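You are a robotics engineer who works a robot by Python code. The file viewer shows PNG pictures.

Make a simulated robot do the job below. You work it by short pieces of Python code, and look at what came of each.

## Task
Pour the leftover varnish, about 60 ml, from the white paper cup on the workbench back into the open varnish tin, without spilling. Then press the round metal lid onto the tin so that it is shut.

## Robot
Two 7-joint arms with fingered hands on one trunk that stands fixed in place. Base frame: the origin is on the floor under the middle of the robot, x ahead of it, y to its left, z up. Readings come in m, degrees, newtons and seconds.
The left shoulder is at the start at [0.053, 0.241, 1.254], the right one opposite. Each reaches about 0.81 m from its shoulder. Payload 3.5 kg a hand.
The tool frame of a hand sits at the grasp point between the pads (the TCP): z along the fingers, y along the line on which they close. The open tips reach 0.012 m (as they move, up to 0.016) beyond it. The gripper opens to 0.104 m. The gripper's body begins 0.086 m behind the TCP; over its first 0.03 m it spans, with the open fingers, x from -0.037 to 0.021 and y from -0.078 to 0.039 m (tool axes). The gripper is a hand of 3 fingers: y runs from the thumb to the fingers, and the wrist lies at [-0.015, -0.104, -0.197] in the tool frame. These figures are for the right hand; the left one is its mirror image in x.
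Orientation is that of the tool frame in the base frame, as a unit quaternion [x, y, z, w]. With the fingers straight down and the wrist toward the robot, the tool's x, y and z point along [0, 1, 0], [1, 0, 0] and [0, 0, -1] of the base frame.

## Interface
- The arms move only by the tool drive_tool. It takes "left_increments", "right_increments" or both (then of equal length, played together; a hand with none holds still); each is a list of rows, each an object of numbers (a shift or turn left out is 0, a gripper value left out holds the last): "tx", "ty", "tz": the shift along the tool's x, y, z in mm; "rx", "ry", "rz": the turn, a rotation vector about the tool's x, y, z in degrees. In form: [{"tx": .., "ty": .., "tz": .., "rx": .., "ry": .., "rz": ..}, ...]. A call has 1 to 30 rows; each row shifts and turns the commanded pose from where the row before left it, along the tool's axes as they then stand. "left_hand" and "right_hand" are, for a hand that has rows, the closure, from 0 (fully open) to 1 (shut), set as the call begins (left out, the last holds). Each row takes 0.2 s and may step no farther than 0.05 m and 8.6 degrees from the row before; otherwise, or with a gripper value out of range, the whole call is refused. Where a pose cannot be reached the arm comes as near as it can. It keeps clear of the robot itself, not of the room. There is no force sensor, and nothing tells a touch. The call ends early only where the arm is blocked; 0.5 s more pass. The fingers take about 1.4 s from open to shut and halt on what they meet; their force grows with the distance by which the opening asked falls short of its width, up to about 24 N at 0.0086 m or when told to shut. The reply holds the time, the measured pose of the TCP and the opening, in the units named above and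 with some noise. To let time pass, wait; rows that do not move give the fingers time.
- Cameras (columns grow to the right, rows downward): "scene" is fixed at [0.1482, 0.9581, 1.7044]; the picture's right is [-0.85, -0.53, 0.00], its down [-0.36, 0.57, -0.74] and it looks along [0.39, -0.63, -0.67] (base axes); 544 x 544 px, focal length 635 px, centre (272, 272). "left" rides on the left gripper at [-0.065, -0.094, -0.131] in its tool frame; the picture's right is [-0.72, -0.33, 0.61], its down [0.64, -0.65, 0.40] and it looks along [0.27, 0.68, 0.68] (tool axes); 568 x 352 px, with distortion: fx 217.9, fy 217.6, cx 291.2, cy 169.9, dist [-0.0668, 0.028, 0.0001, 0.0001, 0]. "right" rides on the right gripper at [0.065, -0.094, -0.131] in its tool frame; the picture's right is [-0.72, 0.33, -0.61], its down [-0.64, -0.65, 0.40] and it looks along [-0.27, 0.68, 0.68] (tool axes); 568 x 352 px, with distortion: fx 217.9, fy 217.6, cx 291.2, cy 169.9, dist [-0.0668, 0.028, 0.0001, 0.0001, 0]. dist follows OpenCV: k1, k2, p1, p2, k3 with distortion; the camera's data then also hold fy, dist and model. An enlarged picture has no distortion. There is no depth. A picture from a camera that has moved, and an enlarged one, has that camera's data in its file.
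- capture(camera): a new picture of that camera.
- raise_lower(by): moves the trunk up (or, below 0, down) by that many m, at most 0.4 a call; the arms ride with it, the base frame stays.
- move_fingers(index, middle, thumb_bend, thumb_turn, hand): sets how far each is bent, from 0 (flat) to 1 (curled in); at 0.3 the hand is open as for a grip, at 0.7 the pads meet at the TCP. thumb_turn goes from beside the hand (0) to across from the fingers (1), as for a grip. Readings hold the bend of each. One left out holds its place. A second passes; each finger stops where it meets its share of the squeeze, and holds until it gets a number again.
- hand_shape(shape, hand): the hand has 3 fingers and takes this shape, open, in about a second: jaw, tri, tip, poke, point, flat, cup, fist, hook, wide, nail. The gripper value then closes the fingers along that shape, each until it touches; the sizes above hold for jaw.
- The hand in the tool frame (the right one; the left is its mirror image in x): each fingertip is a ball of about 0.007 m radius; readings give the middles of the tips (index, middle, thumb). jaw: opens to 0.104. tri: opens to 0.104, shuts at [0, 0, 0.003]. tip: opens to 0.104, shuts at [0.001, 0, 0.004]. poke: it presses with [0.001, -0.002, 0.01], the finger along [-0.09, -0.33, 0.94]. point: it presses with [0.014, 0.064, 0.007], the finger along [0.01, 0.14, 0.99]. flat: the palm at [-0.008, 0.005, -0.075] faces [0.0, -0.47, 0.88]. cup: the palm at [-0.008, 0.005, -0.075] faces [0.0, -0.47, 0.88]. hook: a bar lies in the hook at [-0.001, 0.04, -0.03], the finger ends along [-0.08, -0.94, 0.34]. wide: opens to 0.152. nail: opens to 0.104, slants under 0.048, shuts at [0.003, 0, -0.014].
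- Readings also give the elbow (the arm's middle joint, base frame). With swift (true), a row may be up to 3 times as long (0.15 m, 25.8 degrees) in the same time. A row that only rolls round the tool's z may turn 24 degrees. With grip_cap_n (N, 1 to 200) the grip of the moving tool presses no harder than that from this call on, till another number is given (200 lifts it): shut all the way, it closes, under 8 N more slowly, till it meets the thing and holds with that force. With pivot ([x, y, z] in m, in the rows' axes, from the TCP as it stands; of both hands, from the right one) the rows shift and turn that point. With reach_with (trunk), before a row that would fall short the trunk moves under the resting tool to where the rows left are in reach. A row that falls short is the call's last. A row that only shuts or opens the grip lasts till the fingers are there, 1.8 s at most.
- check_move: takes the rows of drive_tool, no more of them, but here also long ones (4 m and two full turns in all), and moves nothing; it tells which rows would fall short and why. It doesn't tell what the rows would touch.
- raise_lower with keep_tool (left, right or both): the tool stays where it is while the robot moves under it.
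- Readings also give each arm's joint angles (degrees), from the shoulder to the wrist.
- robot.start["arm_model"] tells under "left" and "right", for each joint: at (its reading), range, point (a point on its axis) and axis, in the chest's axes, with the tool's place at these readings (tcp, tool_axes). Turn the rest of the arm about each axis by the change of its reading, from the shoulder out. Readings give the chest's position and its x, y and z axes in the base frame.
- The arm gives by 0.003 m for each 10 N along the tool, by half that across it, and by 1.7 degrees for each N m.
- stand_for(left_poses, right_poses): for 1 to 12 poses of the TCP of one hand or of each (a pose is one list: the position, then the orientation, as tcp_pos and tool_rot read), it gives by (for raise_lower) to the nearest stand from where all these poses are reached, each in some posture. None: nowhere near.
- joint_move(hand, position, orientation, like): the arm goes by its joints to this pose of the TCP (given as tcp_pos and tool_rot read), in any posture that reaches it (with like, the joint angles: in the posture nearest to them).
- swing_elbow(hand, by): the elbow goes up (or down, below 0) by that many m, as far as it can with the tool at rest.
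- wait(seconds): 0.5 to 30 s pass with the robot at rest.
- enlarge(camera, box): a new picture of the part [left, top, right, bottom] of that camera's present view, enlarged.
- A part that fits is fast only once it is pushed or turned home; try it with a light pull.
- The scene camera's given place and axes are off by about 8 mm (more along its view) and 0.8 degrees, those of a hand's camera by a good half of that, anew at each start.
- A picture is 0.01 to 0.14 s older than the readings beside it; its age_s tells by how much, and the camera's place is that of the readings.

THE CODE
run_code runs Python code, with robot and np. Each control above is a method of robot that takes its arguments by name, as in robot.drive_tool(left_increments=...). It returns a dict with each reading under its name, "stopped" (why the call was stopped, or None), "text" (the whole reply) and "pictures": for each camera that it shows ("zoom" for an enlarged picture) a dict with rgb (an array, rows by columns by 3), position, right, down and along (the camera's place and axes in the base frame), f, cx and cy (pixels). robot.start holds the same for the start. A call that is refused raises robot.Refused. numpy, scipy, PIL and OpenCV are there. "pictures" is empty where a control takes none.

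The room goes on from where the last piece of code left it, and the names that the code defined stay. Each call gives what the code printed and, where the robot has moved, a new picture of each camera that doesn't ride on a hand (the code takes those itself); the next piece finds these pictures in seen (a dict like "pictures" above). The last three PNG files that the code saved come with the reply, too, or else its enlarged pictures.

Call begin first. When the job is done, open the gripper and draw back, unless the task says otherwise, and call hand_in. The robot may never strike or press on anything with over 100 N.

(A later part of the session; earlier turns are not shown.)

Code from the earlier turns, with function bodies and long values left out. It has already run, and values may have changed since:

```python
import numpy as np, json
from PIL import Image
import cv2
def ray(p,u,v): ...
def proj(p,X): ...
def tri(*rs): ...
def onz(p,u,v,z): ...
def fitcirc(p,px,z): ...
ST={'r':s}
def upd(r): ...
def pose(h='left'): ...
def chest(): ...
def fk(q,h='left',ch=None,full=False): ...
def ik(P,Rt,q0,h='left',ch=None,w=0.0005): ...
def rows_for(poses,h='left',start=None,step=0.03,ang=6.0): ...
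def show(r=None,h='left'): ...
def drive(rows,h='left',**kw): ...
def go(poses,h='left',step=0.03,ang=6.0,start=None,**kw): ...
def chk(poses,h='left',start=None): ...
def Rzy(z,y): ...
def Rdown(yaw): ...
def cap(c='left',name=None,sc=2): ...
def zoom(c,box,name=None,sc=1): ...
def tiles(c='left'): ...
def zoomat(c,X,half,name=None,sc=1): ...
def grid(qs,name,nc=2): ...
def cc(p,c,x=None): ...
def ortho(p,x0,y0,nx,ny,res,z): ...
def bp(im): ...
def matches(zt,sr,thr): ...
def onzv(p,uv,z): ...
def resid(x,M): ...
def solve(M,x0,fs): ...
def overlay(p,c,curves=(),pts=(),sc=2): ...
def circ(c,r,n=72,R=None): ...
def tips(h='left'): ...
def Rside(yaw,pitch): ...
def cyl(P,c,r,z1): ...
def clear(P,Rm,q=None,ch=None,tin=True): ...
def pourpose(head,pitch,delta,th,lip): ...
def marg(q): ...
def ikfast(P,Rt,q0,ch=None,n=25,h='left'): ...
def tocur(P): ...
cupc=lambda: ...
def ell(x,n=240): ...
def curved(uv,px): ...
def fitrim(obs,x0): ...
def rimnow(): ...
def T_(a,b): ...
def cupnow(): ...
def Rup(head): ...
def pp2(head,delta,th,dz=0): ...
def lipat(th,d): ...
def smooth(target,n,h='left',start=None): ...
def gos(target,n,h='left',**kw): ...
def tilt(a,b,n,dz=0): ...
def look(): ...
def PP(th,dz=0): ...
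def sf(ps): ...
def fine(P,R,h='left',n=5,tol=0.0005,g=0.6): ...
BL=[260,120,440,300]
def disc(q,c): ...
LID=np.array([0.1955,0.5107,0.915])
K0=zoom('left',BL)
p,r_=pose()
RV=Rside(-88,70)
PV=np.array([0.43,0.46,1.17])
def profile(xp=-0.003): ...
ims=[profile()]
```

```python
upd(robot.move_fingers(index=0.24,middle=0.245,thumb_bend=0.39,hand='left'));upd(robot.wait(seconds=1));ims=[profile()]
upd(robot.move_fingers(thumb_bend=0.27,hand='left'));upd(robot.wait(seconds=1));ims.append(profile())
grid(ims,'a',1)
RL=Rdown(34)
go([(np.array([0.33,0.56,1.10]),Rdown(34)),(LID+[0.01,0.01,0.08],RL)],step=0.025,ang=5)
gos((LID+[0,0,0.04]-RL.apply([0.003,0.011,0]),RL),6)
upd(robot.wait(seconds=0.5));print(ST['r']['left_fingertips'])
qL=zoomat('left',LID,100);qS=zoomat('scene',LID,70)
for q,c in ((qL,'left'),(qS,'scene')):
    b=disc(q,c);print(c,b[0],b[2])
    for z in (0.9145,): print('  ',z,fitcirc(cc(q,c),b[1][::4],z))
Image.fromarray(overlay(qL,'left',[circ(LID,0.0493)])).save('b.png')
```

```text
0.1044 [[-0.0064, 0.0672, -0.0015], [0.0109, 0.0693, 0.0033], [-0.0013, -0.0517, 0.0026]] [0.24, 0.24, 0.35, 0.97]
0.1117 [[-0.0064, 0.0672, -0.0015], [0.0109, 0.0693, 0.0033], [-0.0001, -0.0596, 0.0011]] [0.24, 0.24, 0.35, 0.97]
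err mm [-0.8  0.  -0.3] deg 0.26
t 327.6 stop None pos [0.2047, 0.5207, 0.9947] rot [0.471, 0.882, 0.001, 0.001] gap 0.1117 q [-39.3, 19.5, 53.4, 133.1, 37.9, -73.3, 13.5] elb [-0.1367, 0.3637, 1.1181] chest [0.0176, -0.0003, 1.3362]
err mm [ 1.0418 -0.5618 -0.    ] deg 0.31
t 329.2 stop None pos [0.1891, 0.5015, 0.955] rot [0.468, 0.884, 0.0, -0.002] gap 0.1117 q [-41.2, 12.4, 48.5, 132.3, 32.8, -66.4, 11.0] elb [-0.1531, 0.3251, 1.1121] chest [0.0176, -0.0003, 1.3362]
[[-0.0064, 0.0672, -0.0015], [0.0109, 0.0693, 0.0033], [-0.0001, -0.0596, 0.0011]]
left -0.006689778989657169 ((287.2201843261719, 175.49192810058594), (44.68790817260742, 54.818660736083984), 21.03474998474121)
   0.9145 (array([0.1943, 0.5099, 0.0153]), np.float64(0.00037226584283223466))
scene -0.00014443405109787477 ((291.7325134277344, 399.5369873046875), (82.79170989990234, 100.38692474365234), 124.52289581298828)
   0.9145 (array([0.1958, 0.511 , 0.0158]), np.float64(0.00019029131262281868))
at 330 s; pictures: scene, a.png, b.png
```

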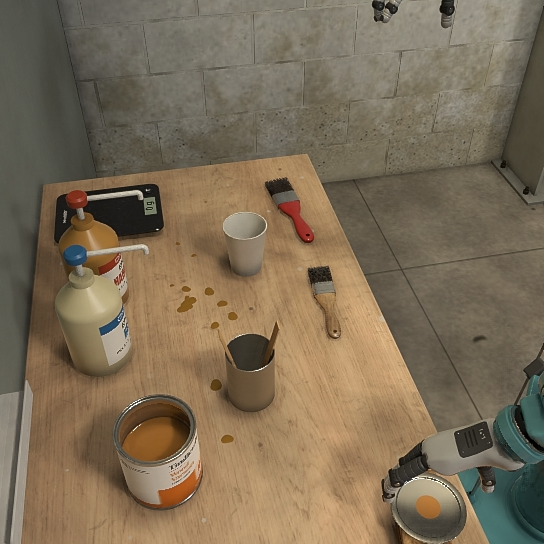

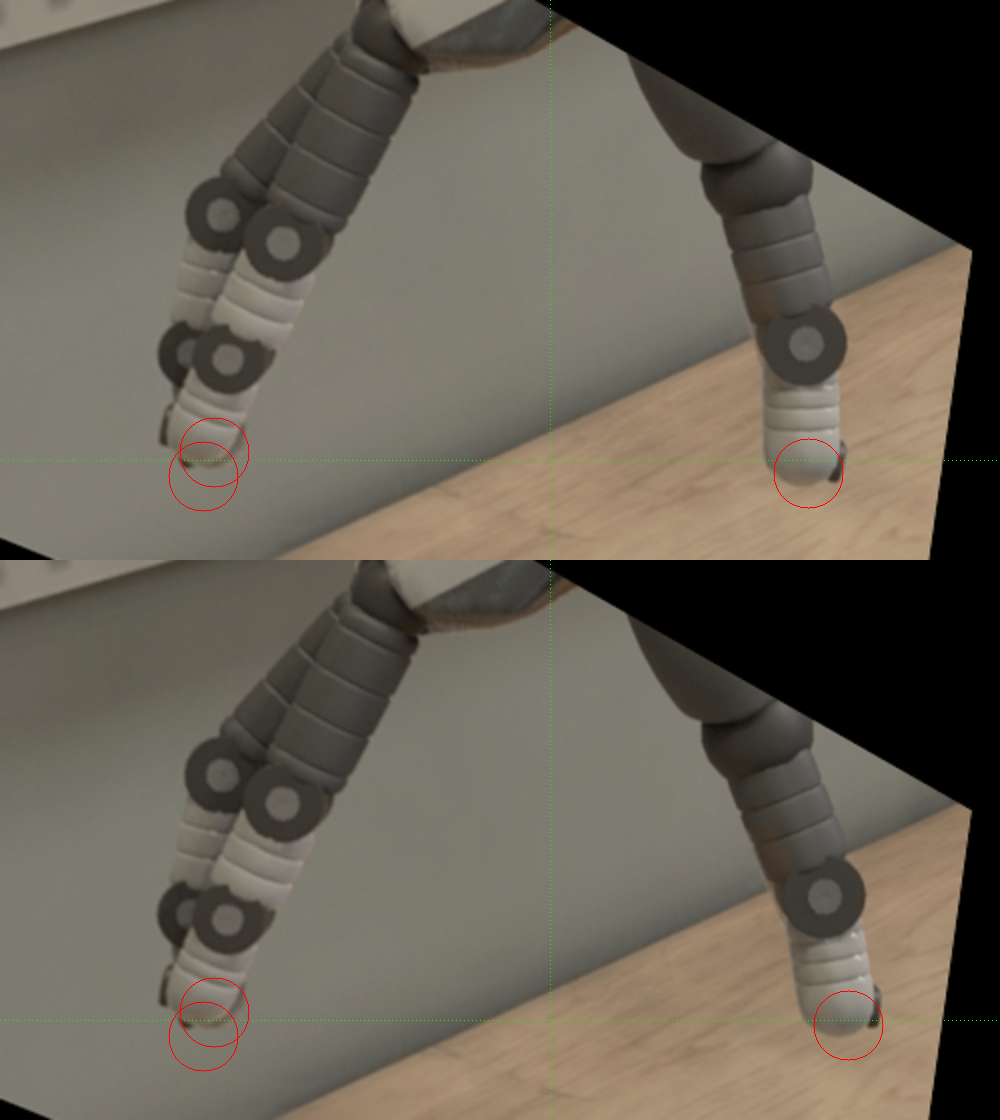

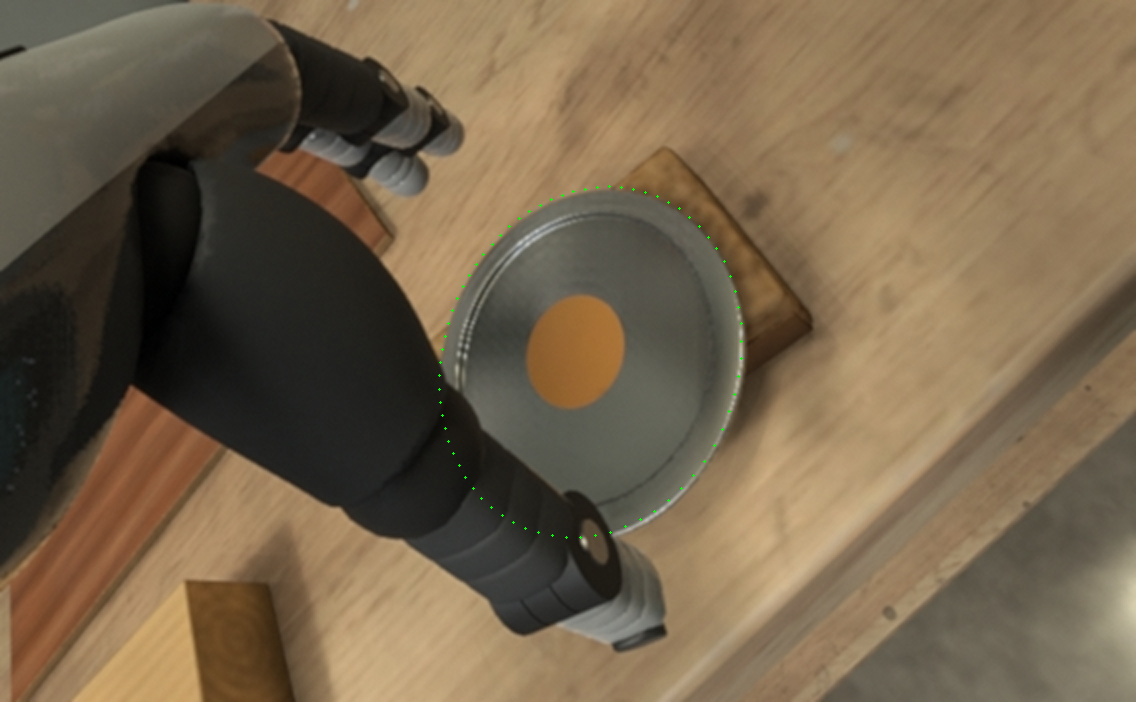

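```python
LID=np.array([0.1952,0.5105,0.915])
r=upd(robot.move_fingers(index=0.228,middle=0.248,hand='left'));print(r['left_fingertips'])
PL=LID+[0,0,-0.001]-RL.apply([0.003,0.008,0])
gos((PL,RL),12)
fine(PL,RL,tol=0.0009,n=4);show()
r=upd(robot.move_fingers(thumb_bend=0.38,hand='left'));print(r['left_finger_gap'],r['left_fingertips'],r['left_bend'])
r=upd(robot.move_fingers(thumb_bend=0.46,hand='left'));print(r['left_finger_gap'],r['left_fingertips'],r['left_bend'])
r=upd(robot.wait(seconds=1.5));print(r['left_finger_gap'],r['left_fingertips'],r['left_bend']);show()
K0=zoom('left',BL)
Image.fromarray(overlay(K0,'left',[circ(LID,0.0493)],[(t,0.007) for t in tips()])).save('a.png')
q=zoomat('scene',LID,70);Image.fromarray(overlay(q,'scene',[circ(LID,0.0493)],[(t,0.007) for t in tips()])).save('b.png')
q=zoomat('right',LID+[0.02,0.01,0],40,'c',2)
```

```text
[[-0.0077, 0.0658, -0.0004], [0.0109, 0.0693, 0.0033], [0.0003, -0.0598, 0.0024]]
err mm [-0.1453  1.2607  1.2   ] deg 0.51
t 333.6 stop None pos [0.1901, 0.5048, 0.9152] rot [0.467, 0.884, -0.003, 0.002] gap 0.1147 q [-42.4, 13.3, 43.1, 125.5, 30.3, -57.6, 12.1] elb [-0.1552, 0.3281, 1.1152] chest [0.0176, -0.0003, 1.336]
fine 3 [-0.2453 -1.3393  0.6   ] 0.37
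t 335.7 stop None pos [0.19, 0.5022, 0.9146] rot [0.47, 0.883, 0.001, 0.003] gap 0.1147 q [-42.6, 13.0, 42.9, 125.8, 29.9, -57.1, 11.8] elb [-0.1535, 0.3273, 1.1175] chest [0.0176, -0.0004, 1.336]
0.1158 [[-0.0073, 0.0697, -0.0022], [0.0109, 0.0693, 0.0033], [-0.0014, -0.0597, 0.0004]] [0.21, 0.24, 0.34, 0.97]
0.1158 [[-0.0073, 0.0697, -0.0022], [0.0109, 0.0693, 0.0033], [-0.0014, -0.0597, 0.0004]] [0.21, 0.24, 0.34, 0.97]
0.1157 [[-0.0073, 0.0697, -0.0022], [0.0109, 0.0693, 0.0033], [-0.0014, -0.0597, 0.0004]] [0.21, 0.24, 0.34, 0.97]
t 338.9 stop None pos [0.1901, 0.5024, 0.9145] rot [0.47, 0.883, 0.001, 0.001] gap 0.1157 q [-42.6, 13.1, 42.9, 125.8, 30.0, -57.2, 11.8] elb [-0.1535, 0.3273, 1.1175] chest [0.0177, -0.0003, 1.336]
at 339 s; pictures: scene, a.png, b.png, c.png
```

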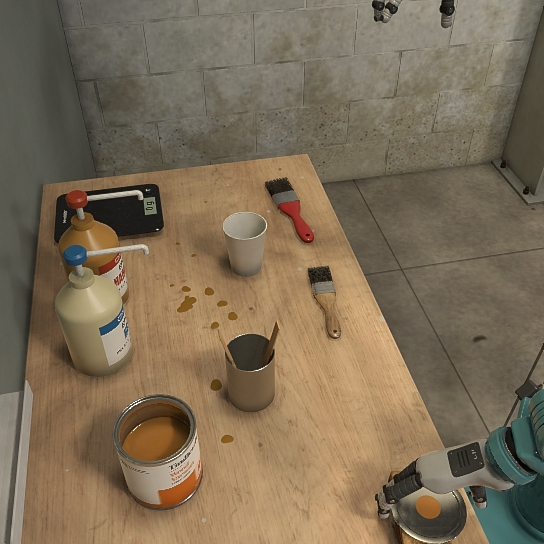

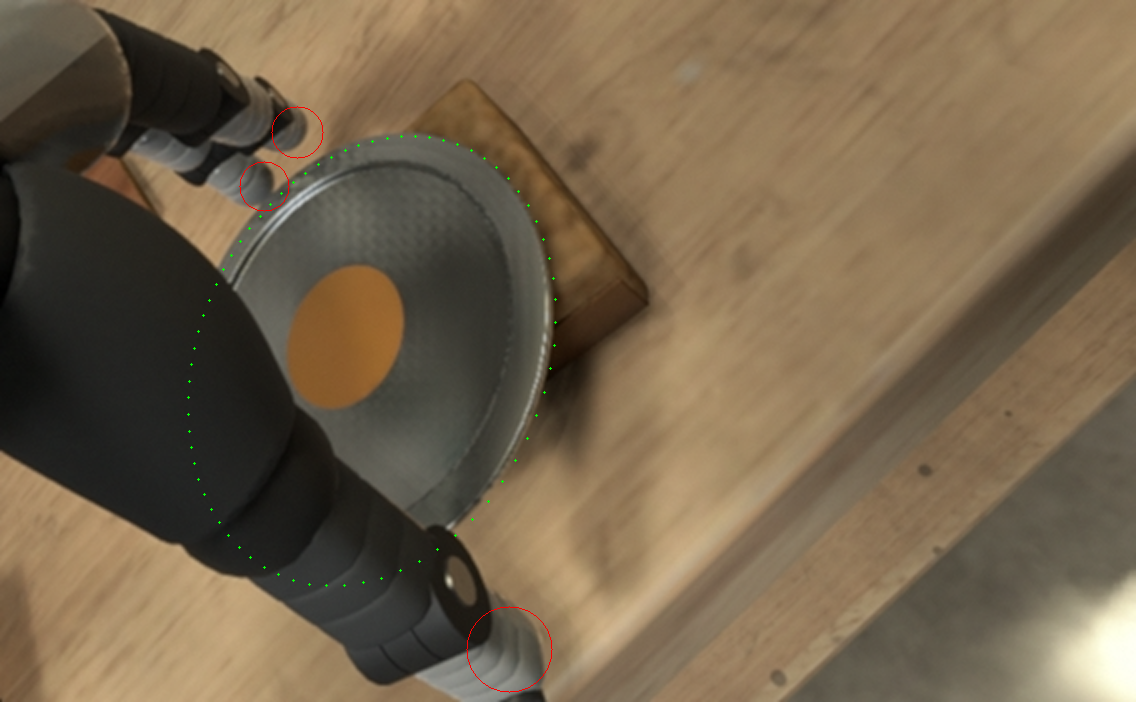

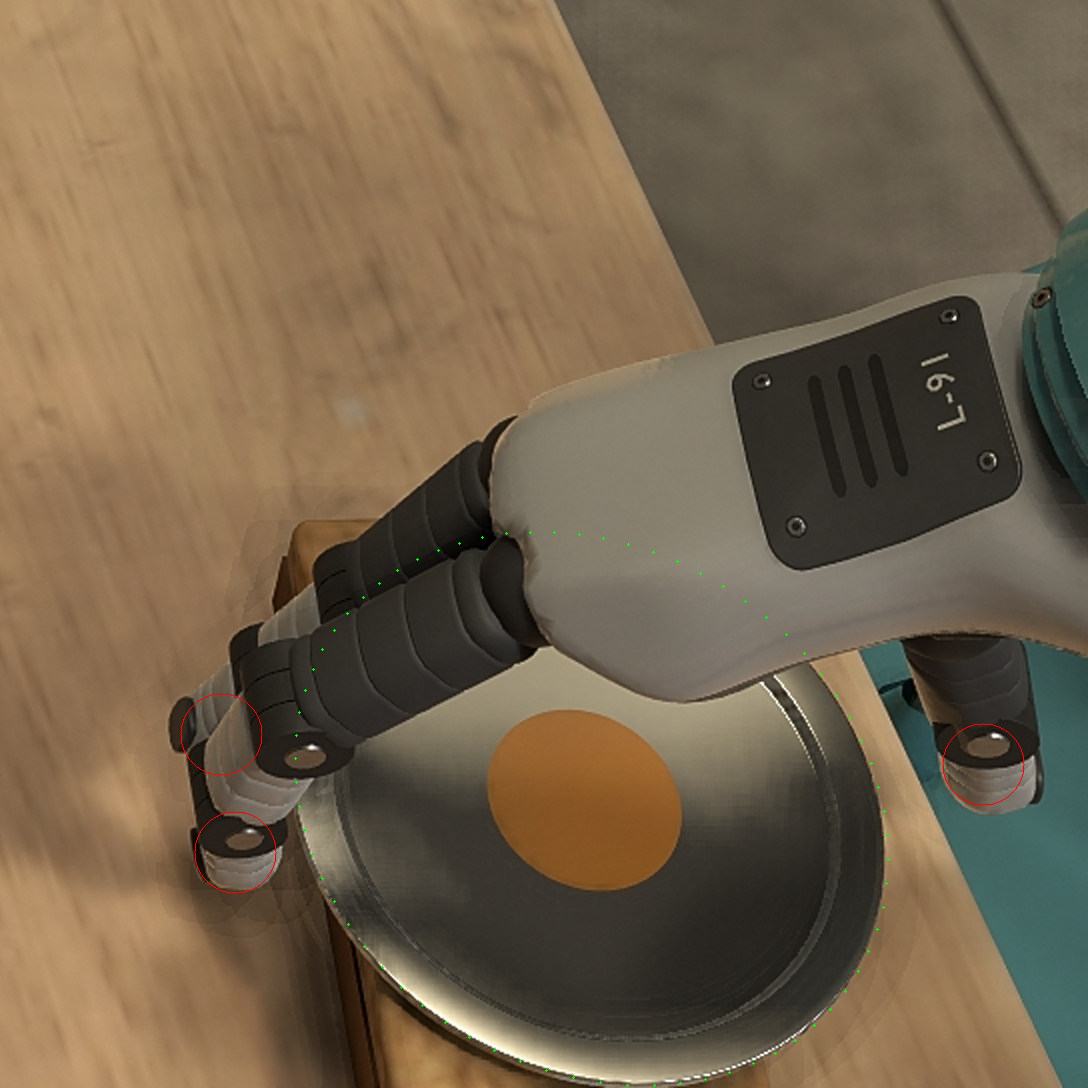

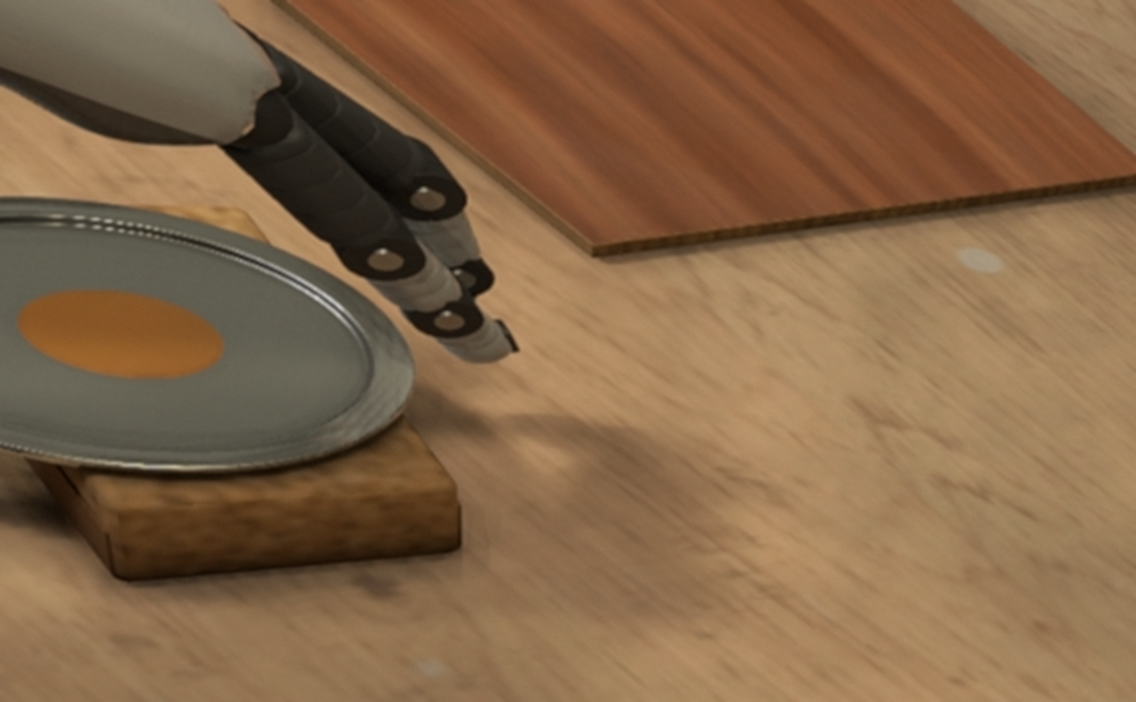

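```python
r=upd(robot.move_fingers(index=0.235,middle=0.252,thumb_bend=0.46,thumb_turn=1.0,hand='left'));print(r['left_finger_gap'],r['left_fingertips'],r['left_bend'],r['stopped'])
for i in range(2):
    r=upd(robot.wait(seconds=1.0));print(r['left_finger_gap'],r['left_fingertips'],r['left_bend'])
show()
K0=zoom('left',BL)
Image.fromarray(overlay(K0,'left',[circ(LID,0.0493)],[(t,0.007) for t in tips()])).save('a.png')
q=zoomat('scene',LID,70);Image.fromarray(overlay(q,'scene',[circ(LID,0.0493)],[(t,0.007) for t in tips()])).save('b.png')
```

```text
0.1123 [[-0.0064, 0.0673, -0.0007], [0.0102, 0.0679, 0.003], [0.002, -0.0592, 0.0003]] [0.23, 0.25, 0.22, 0.99] None
0.1091 [[-0.0064, 0.0673, -0.0007], [0.0102, 0.0679, 0.003], [0.0017, -0.0557, 0.0023]] [0.23, 0.25, 0.37, 0.99]
0.1066 [[-0.0064, 0.0673, -0.0007], [0.0102, 0.0679, 0.003], [0.0027, -0.0537, 0.0036]] [0.23, 0.25, 0.35, 0.99]
t 341.9 stop None pos [0.1901, 0.5024, 0.9145] rot [0.47, 0.883, 0.001, 0.001] gap 0.1066 q [-42.6, 13.1, 42.9, 125.8, 30.0, -57.2, 11.8] elb [-0.1535, 0.3273, 1.1175] chest [0.0177, -0.0003, 1.336]
at 342 s; pictures: scene, a.png, b.png
```

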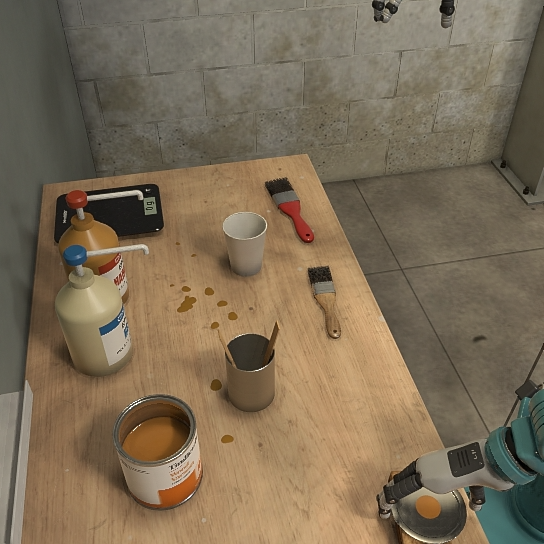

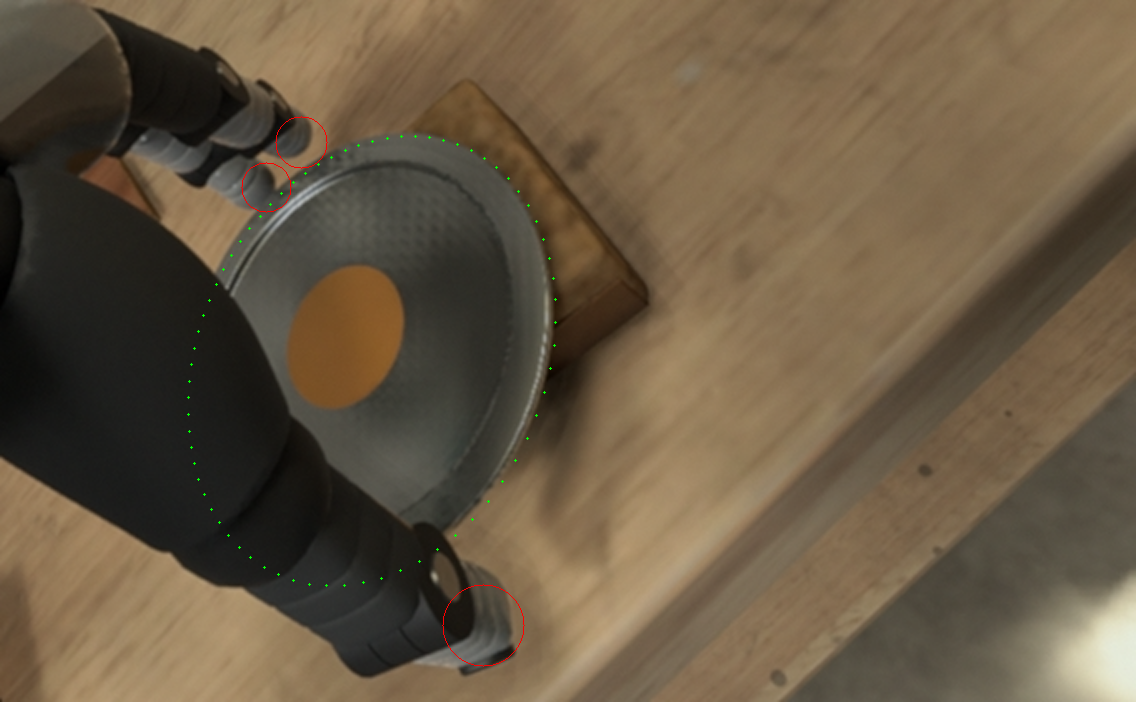

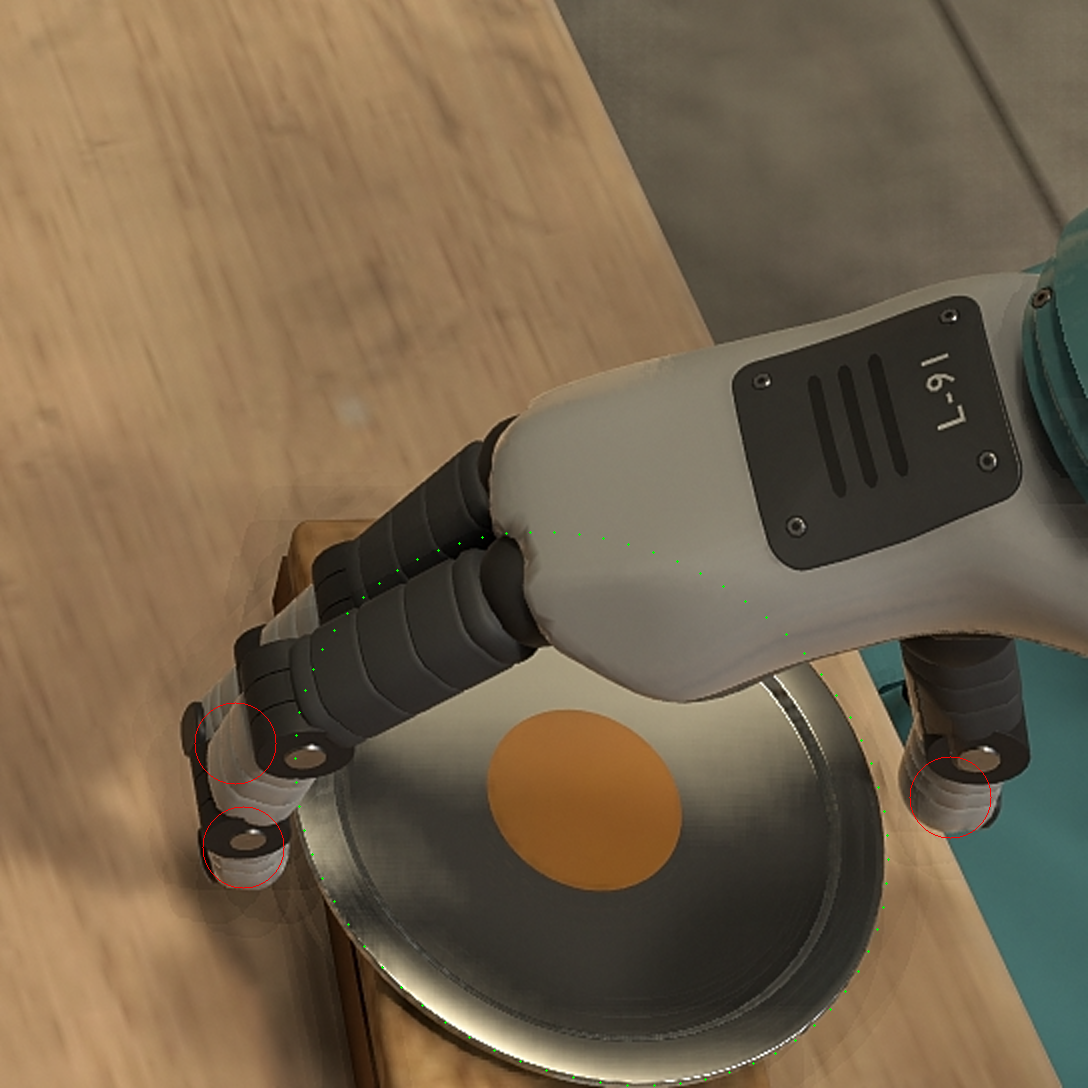

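```python
for i in range(7):
    r=upd(robot.wait(seconds=1.0));print(r['left_finger_gap'],r['left_fingertips'],r['left_bend'])
show()
K0=zoom('left',BL)
Image.fromarray(overlay(K0,'left',[circ(LID,0.0493)],[(t,0.007) for t in tips()])).save('a.png')
q=zoomat('scene',LID,70);Image.fromarray(overlay(q,'scene',[circ(LID,0.0493)],[(t,0.007) for t in tips()])).save('b.png')
```

```text
0.101 [[-0.0067, 0.0688, -0.0024], [0.0111, 0.0693, 0.0022], [0.0013, -0.0468, 0.0028]] [0.23, 0.25, 0.37, 0.98]
0.101 [[-0.0067, 0.0688, -0.0024], [0.0108, 0.0676, 0.003], [0.0012, -0.047, 0.0021]] [0.23, 0.25, 0.39, 0.99]
0.101 [[-0.0067, 0.0688, -0.0024], [0.0108, 0.0676, 0.003], [0.0012, -0.047, 0.0021]] [0.23, 0.25, 0.39, 0.99]
0.101 [[-0.0067, 0.0688, -0.0024], [0.0108, 0.0676, 0.003], [0.0012, -0.047, 0.0021]] [0.23, 0.25, 0.39, 0.99]
0.101 [[-0.0067, 0.0688, -0.0024], [0.0108, 0.0676, 0.003], [0.0012, -0.047, 0.0021]] [0.23, 0.25, 0.42, 0.99]
0.1005 [[-0.0067, 0.0688, -0.0024], [0.0108, 0.0676, 0.003], [0.0027, -0.0465, 0.0017]] [0.23, 0.25, 0.45, 0.99]
0.1005 [[-0.0067, 0.0688, -0.0024], [0.0108, 0.0676, 0.003], [0.0027, -0.0465, 0.0017]] [0.23, 0.25, 0.45, 0.99]
t 348.9 stop None pos [0.19, 0.5024, 0.9146] rot [0.47, 0.883, 0.001, 0.002] gap 0.1005 q [-42.6, 13.0, 42.9, 125.8, 30.0, -57.1, 11.8] elb [-0.1535, 0.3273, 1.1175] chest [0.0176, -0.0003, 1.336]
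at 349 s; pictures: scene, a.png, b.png
```

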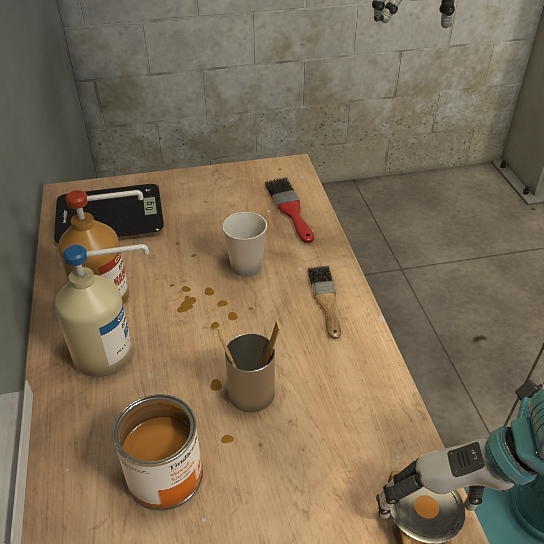

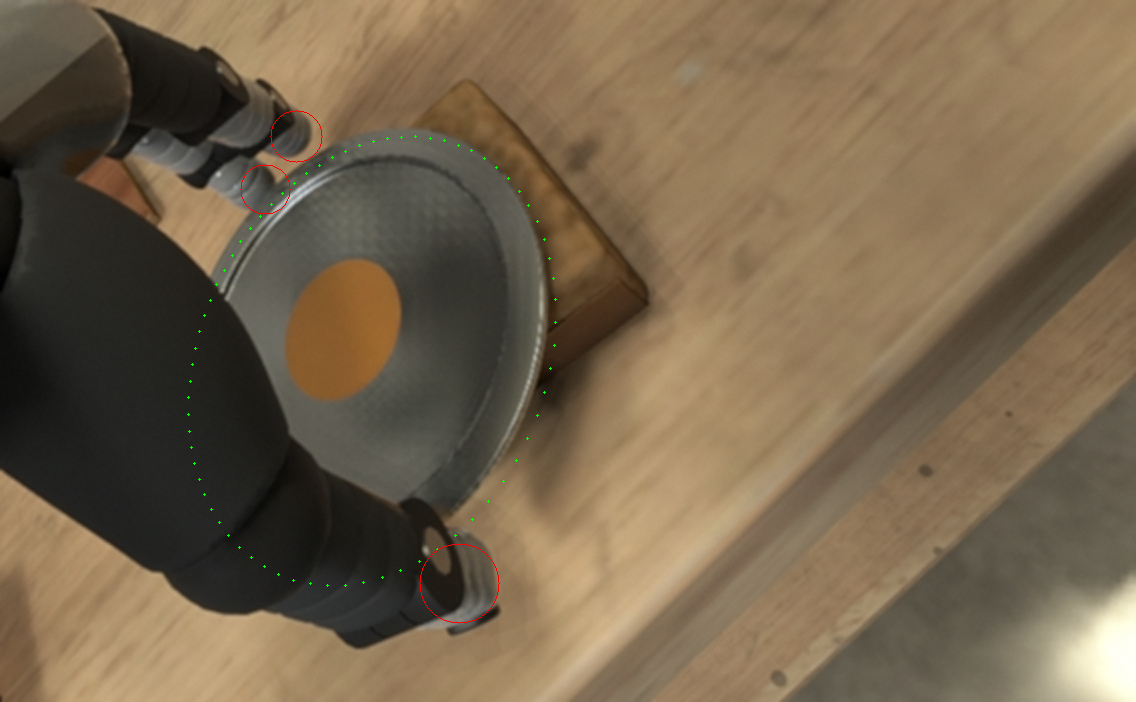

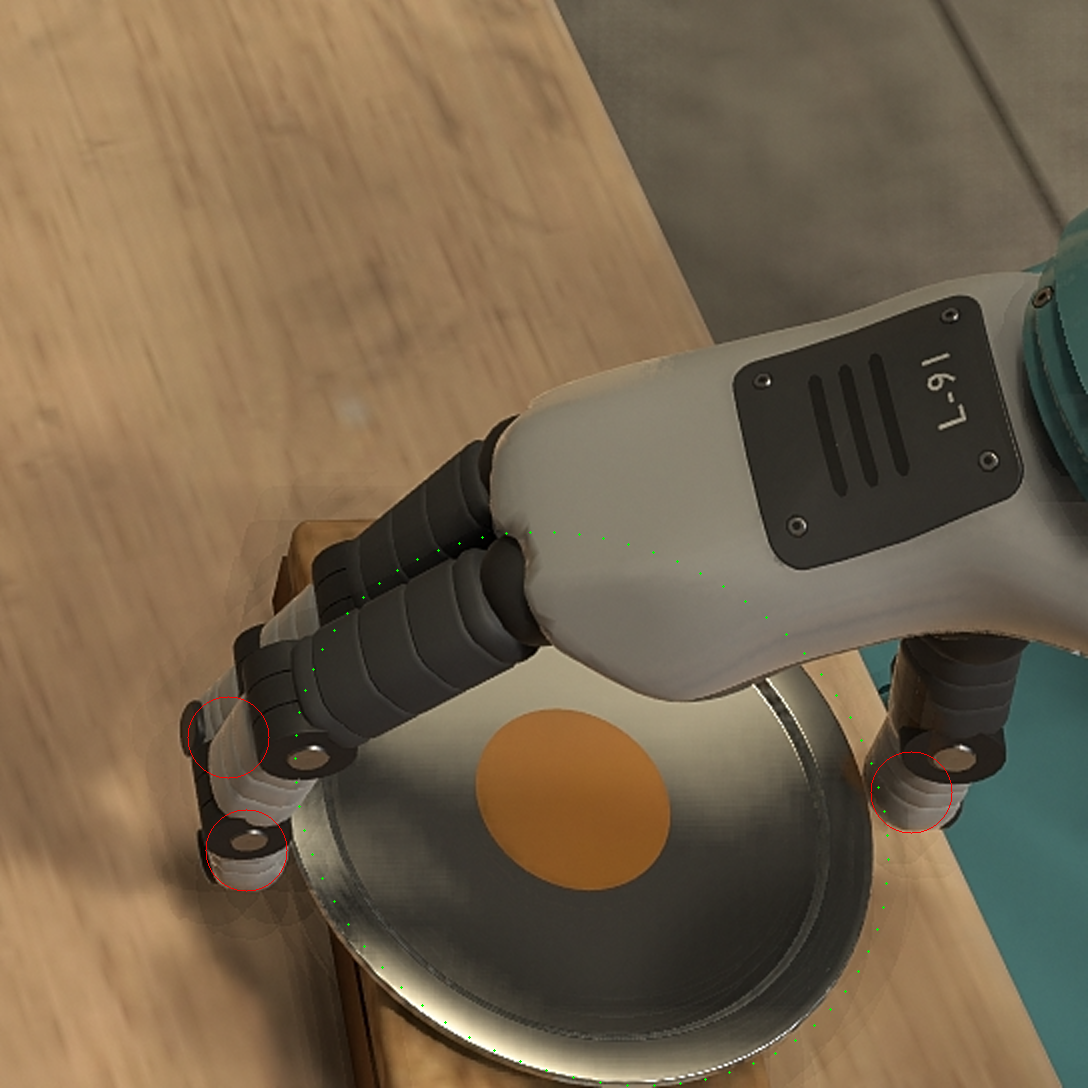

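```python
r=upd(robot.move_fingers(thumb_bend=0.50,hand='left'));print(r['left_finger_gap'],r['left_fingertips'],r['left_bend'])
for i in range(3):
    r=upd(robot.wait(seconds=1.0));print(r['left_finger_gap'],r['left_fingertips'],r['left_bend'])
K0=zoom('left',BL);ims=[K0]
for i in range(3):
    r=drive([{'tz':-2}]*2);upd(robot.wait(seconds=1.5));r=ST['r'];print(r['left_tcp_pos'],r['left_finger_gap'],r['left_fingertips'],r['left_bend'])
    ims.append(zoom('left',BL))
    if r['left_finger_gap']<0.0965: break
grid(ims,'a')
q=zoomat('scene',LID,70,'b',2)
q=zoomat('right',LID+[0.02,0.01,0],40,'c',2)
```

```text
0.0972 [[-0.0069, 0.0698, -0.0029], [0.0107, 0.072, 0.0011], [0.0026, -0.0422, 0.0027]] [0.23, 0.23, 0.53, 0.99]
0.0972 [[-0.0069, 0.0698, -0.0029], [0.0107, 0.072, 0.0011], [0.0026, -0.0422, 0.0027]] [0.23, 0.23, 0.53, 0.99]
0.0972 [[-0.0069, 0.0698, -0.0029], [0.0107, 0.072, 0.0011], [0.0026, -0.0422, 0.0027]] [0.23, 0.23, 0.53, 0.99]
0.0972 [[-0.0069, 0.0698, -0.0029], [0.0107, 0.072, 0.0011], [0.0026, -0.0422, 0.0027]] [0.23, 0.23, 0.53, 0.99]
[0.1901, 0.5032, 0.9188] 0.0849 [[-0.0071, 0.0646, -0.0002], [0.011, 0.0683, 0.0025], [0.0029, -0.0347, 0.0023]] [0.26, 0.25, 0.58, 1.0]
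at 355 s; pictures: scene, a.png, b.png, c.png
```

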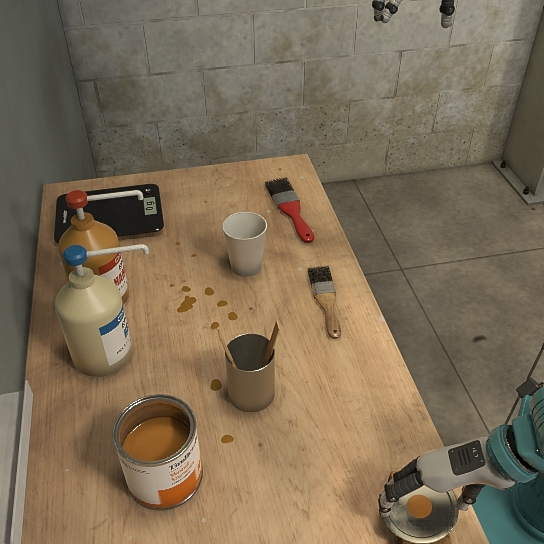

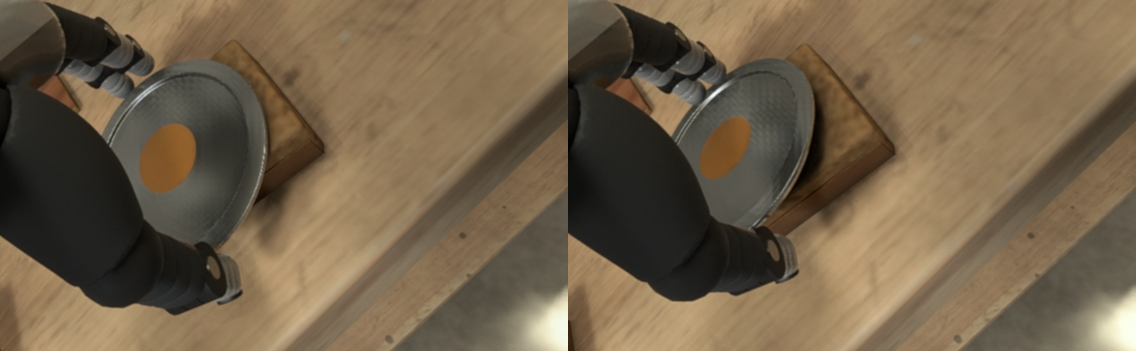

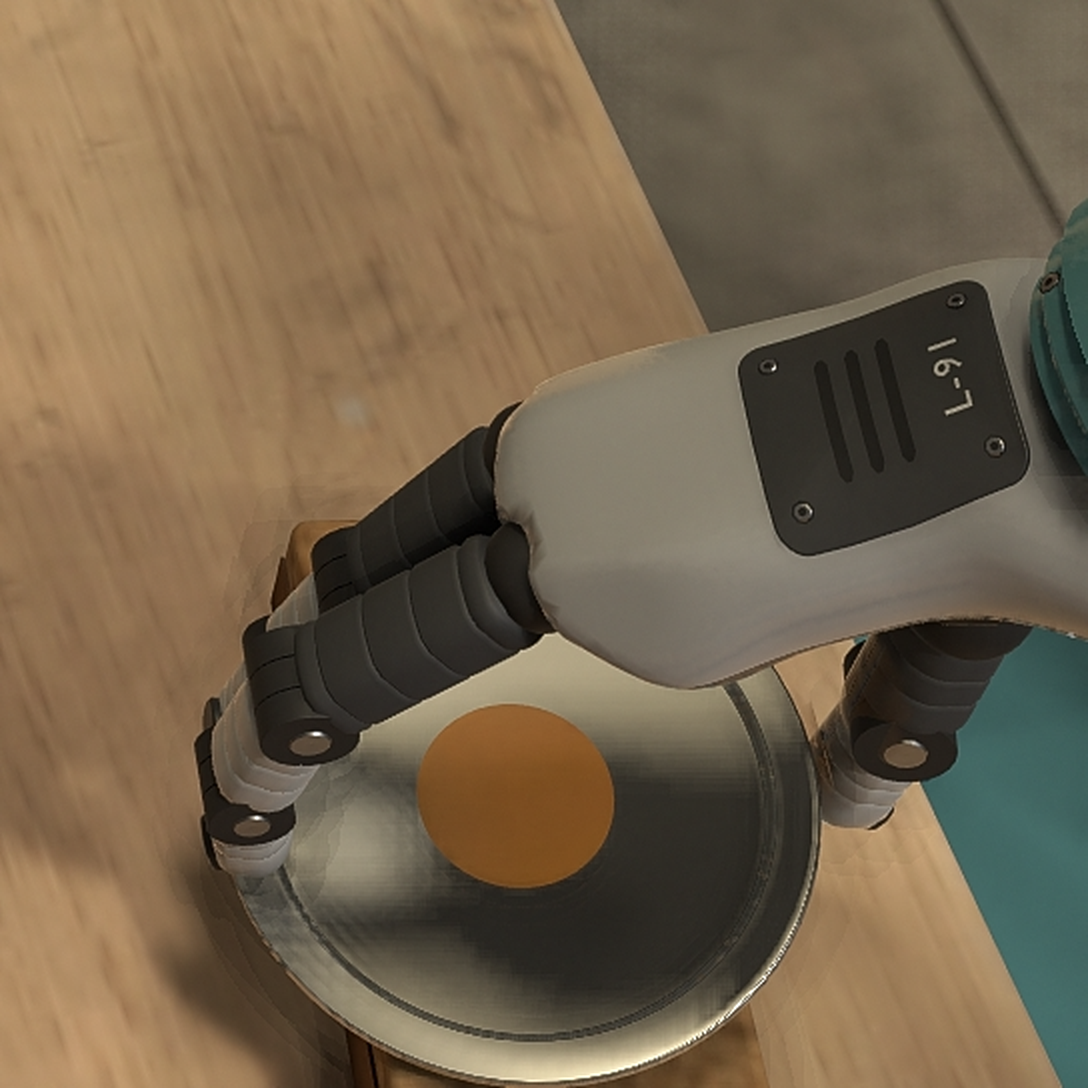

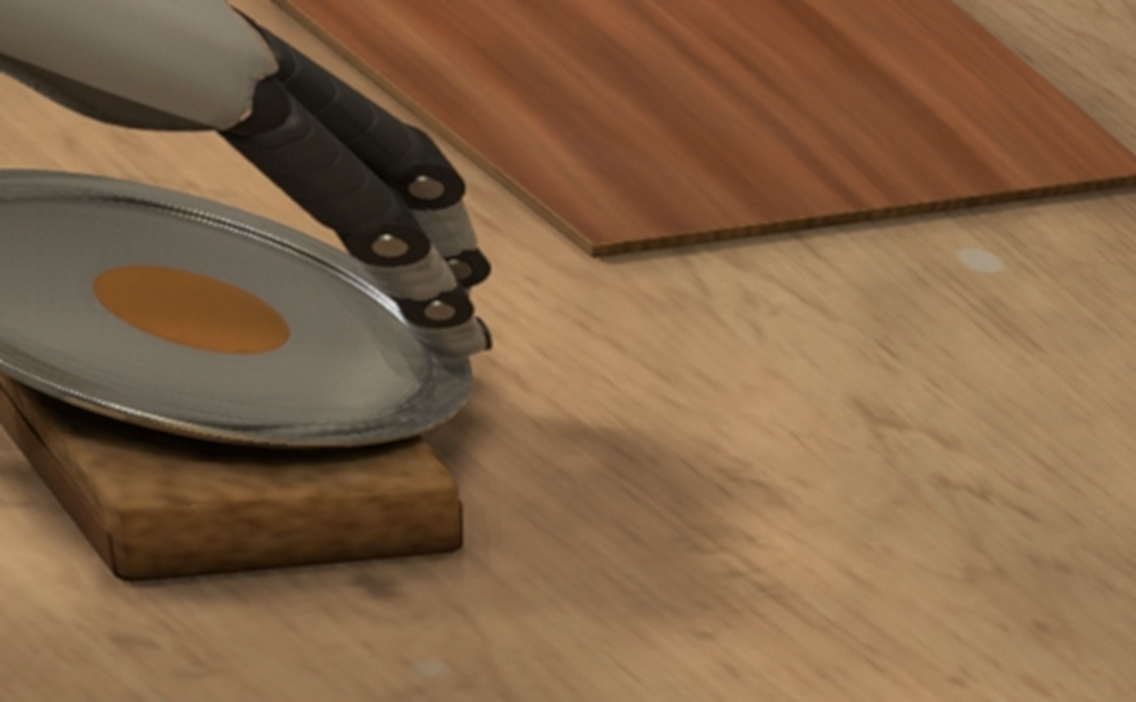

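```python
qa=zoom('left',[240,110,400,290]);qb=zoomat('scene',LID,70);qc=zoomat('right',LID+[0.02,0.01,0],40);PQ=pose();TQ=np.array(ST['r']['left_fingertips'])
for v in (0.44,0.36,0.25):
    r=upd(robot.move_fingers(thumb_bend=v,hand='left'));print(r['left_finger_gap'],r['left_fingertips'],r['left_bend'])
drive([{'tz':-1.5}]*8)
r=upd(robot.wait(seconds=1.0));show();print(r['left_fingertips'])
qL=zoom('left',[240,120,320,200],'a',2);qS=zoomat('scene',tips()[1],45,'b',2);qR=zoomat('right',tips()[0],20,'c',2)
```

```text
0.0945 [[-0.0071, 0.0646, -0.0002], [0.011, 0.0683, 0.0025], [0.0005, -0.0436, 0.0042]] [0.26, 0.25, 0.46, 0.98]
0.1005 [[-0.0071, 0.0646, -0.0002], [0.011, 0.0683, 0.0025], [0.0, -0.0499, 0.0038]] [0.26, 0.25, 0.36, 0.98]
0.1134 [[-0.0071, 0.0646, -0.0002], [0.011, 0.0683, 0.0025], [-0.0017, -0.063, 0.0001]] [0.26, 0.25, 0.28, 0.97]
t 361.7 stop None pos [0.1913, 0.503, 0.9318] rot [0.47, 0.883, 0.001, 0.001] gap 0.1147 q [-43.3, 13.9, 44.6, 128.3, 31.2, -59.7, 12.9] elb [-0.1565, 0.3316, 1.1197] chest [0.0177, -0.0003, 1.336]
[[-0.0071, 0.0646, -0.0002], [0.011, 0.0683, 0.0025], [-0.0005, -0.0638, 0.0003]]
at 362 s; pictures: scene, a.png, b.png, c.png
```

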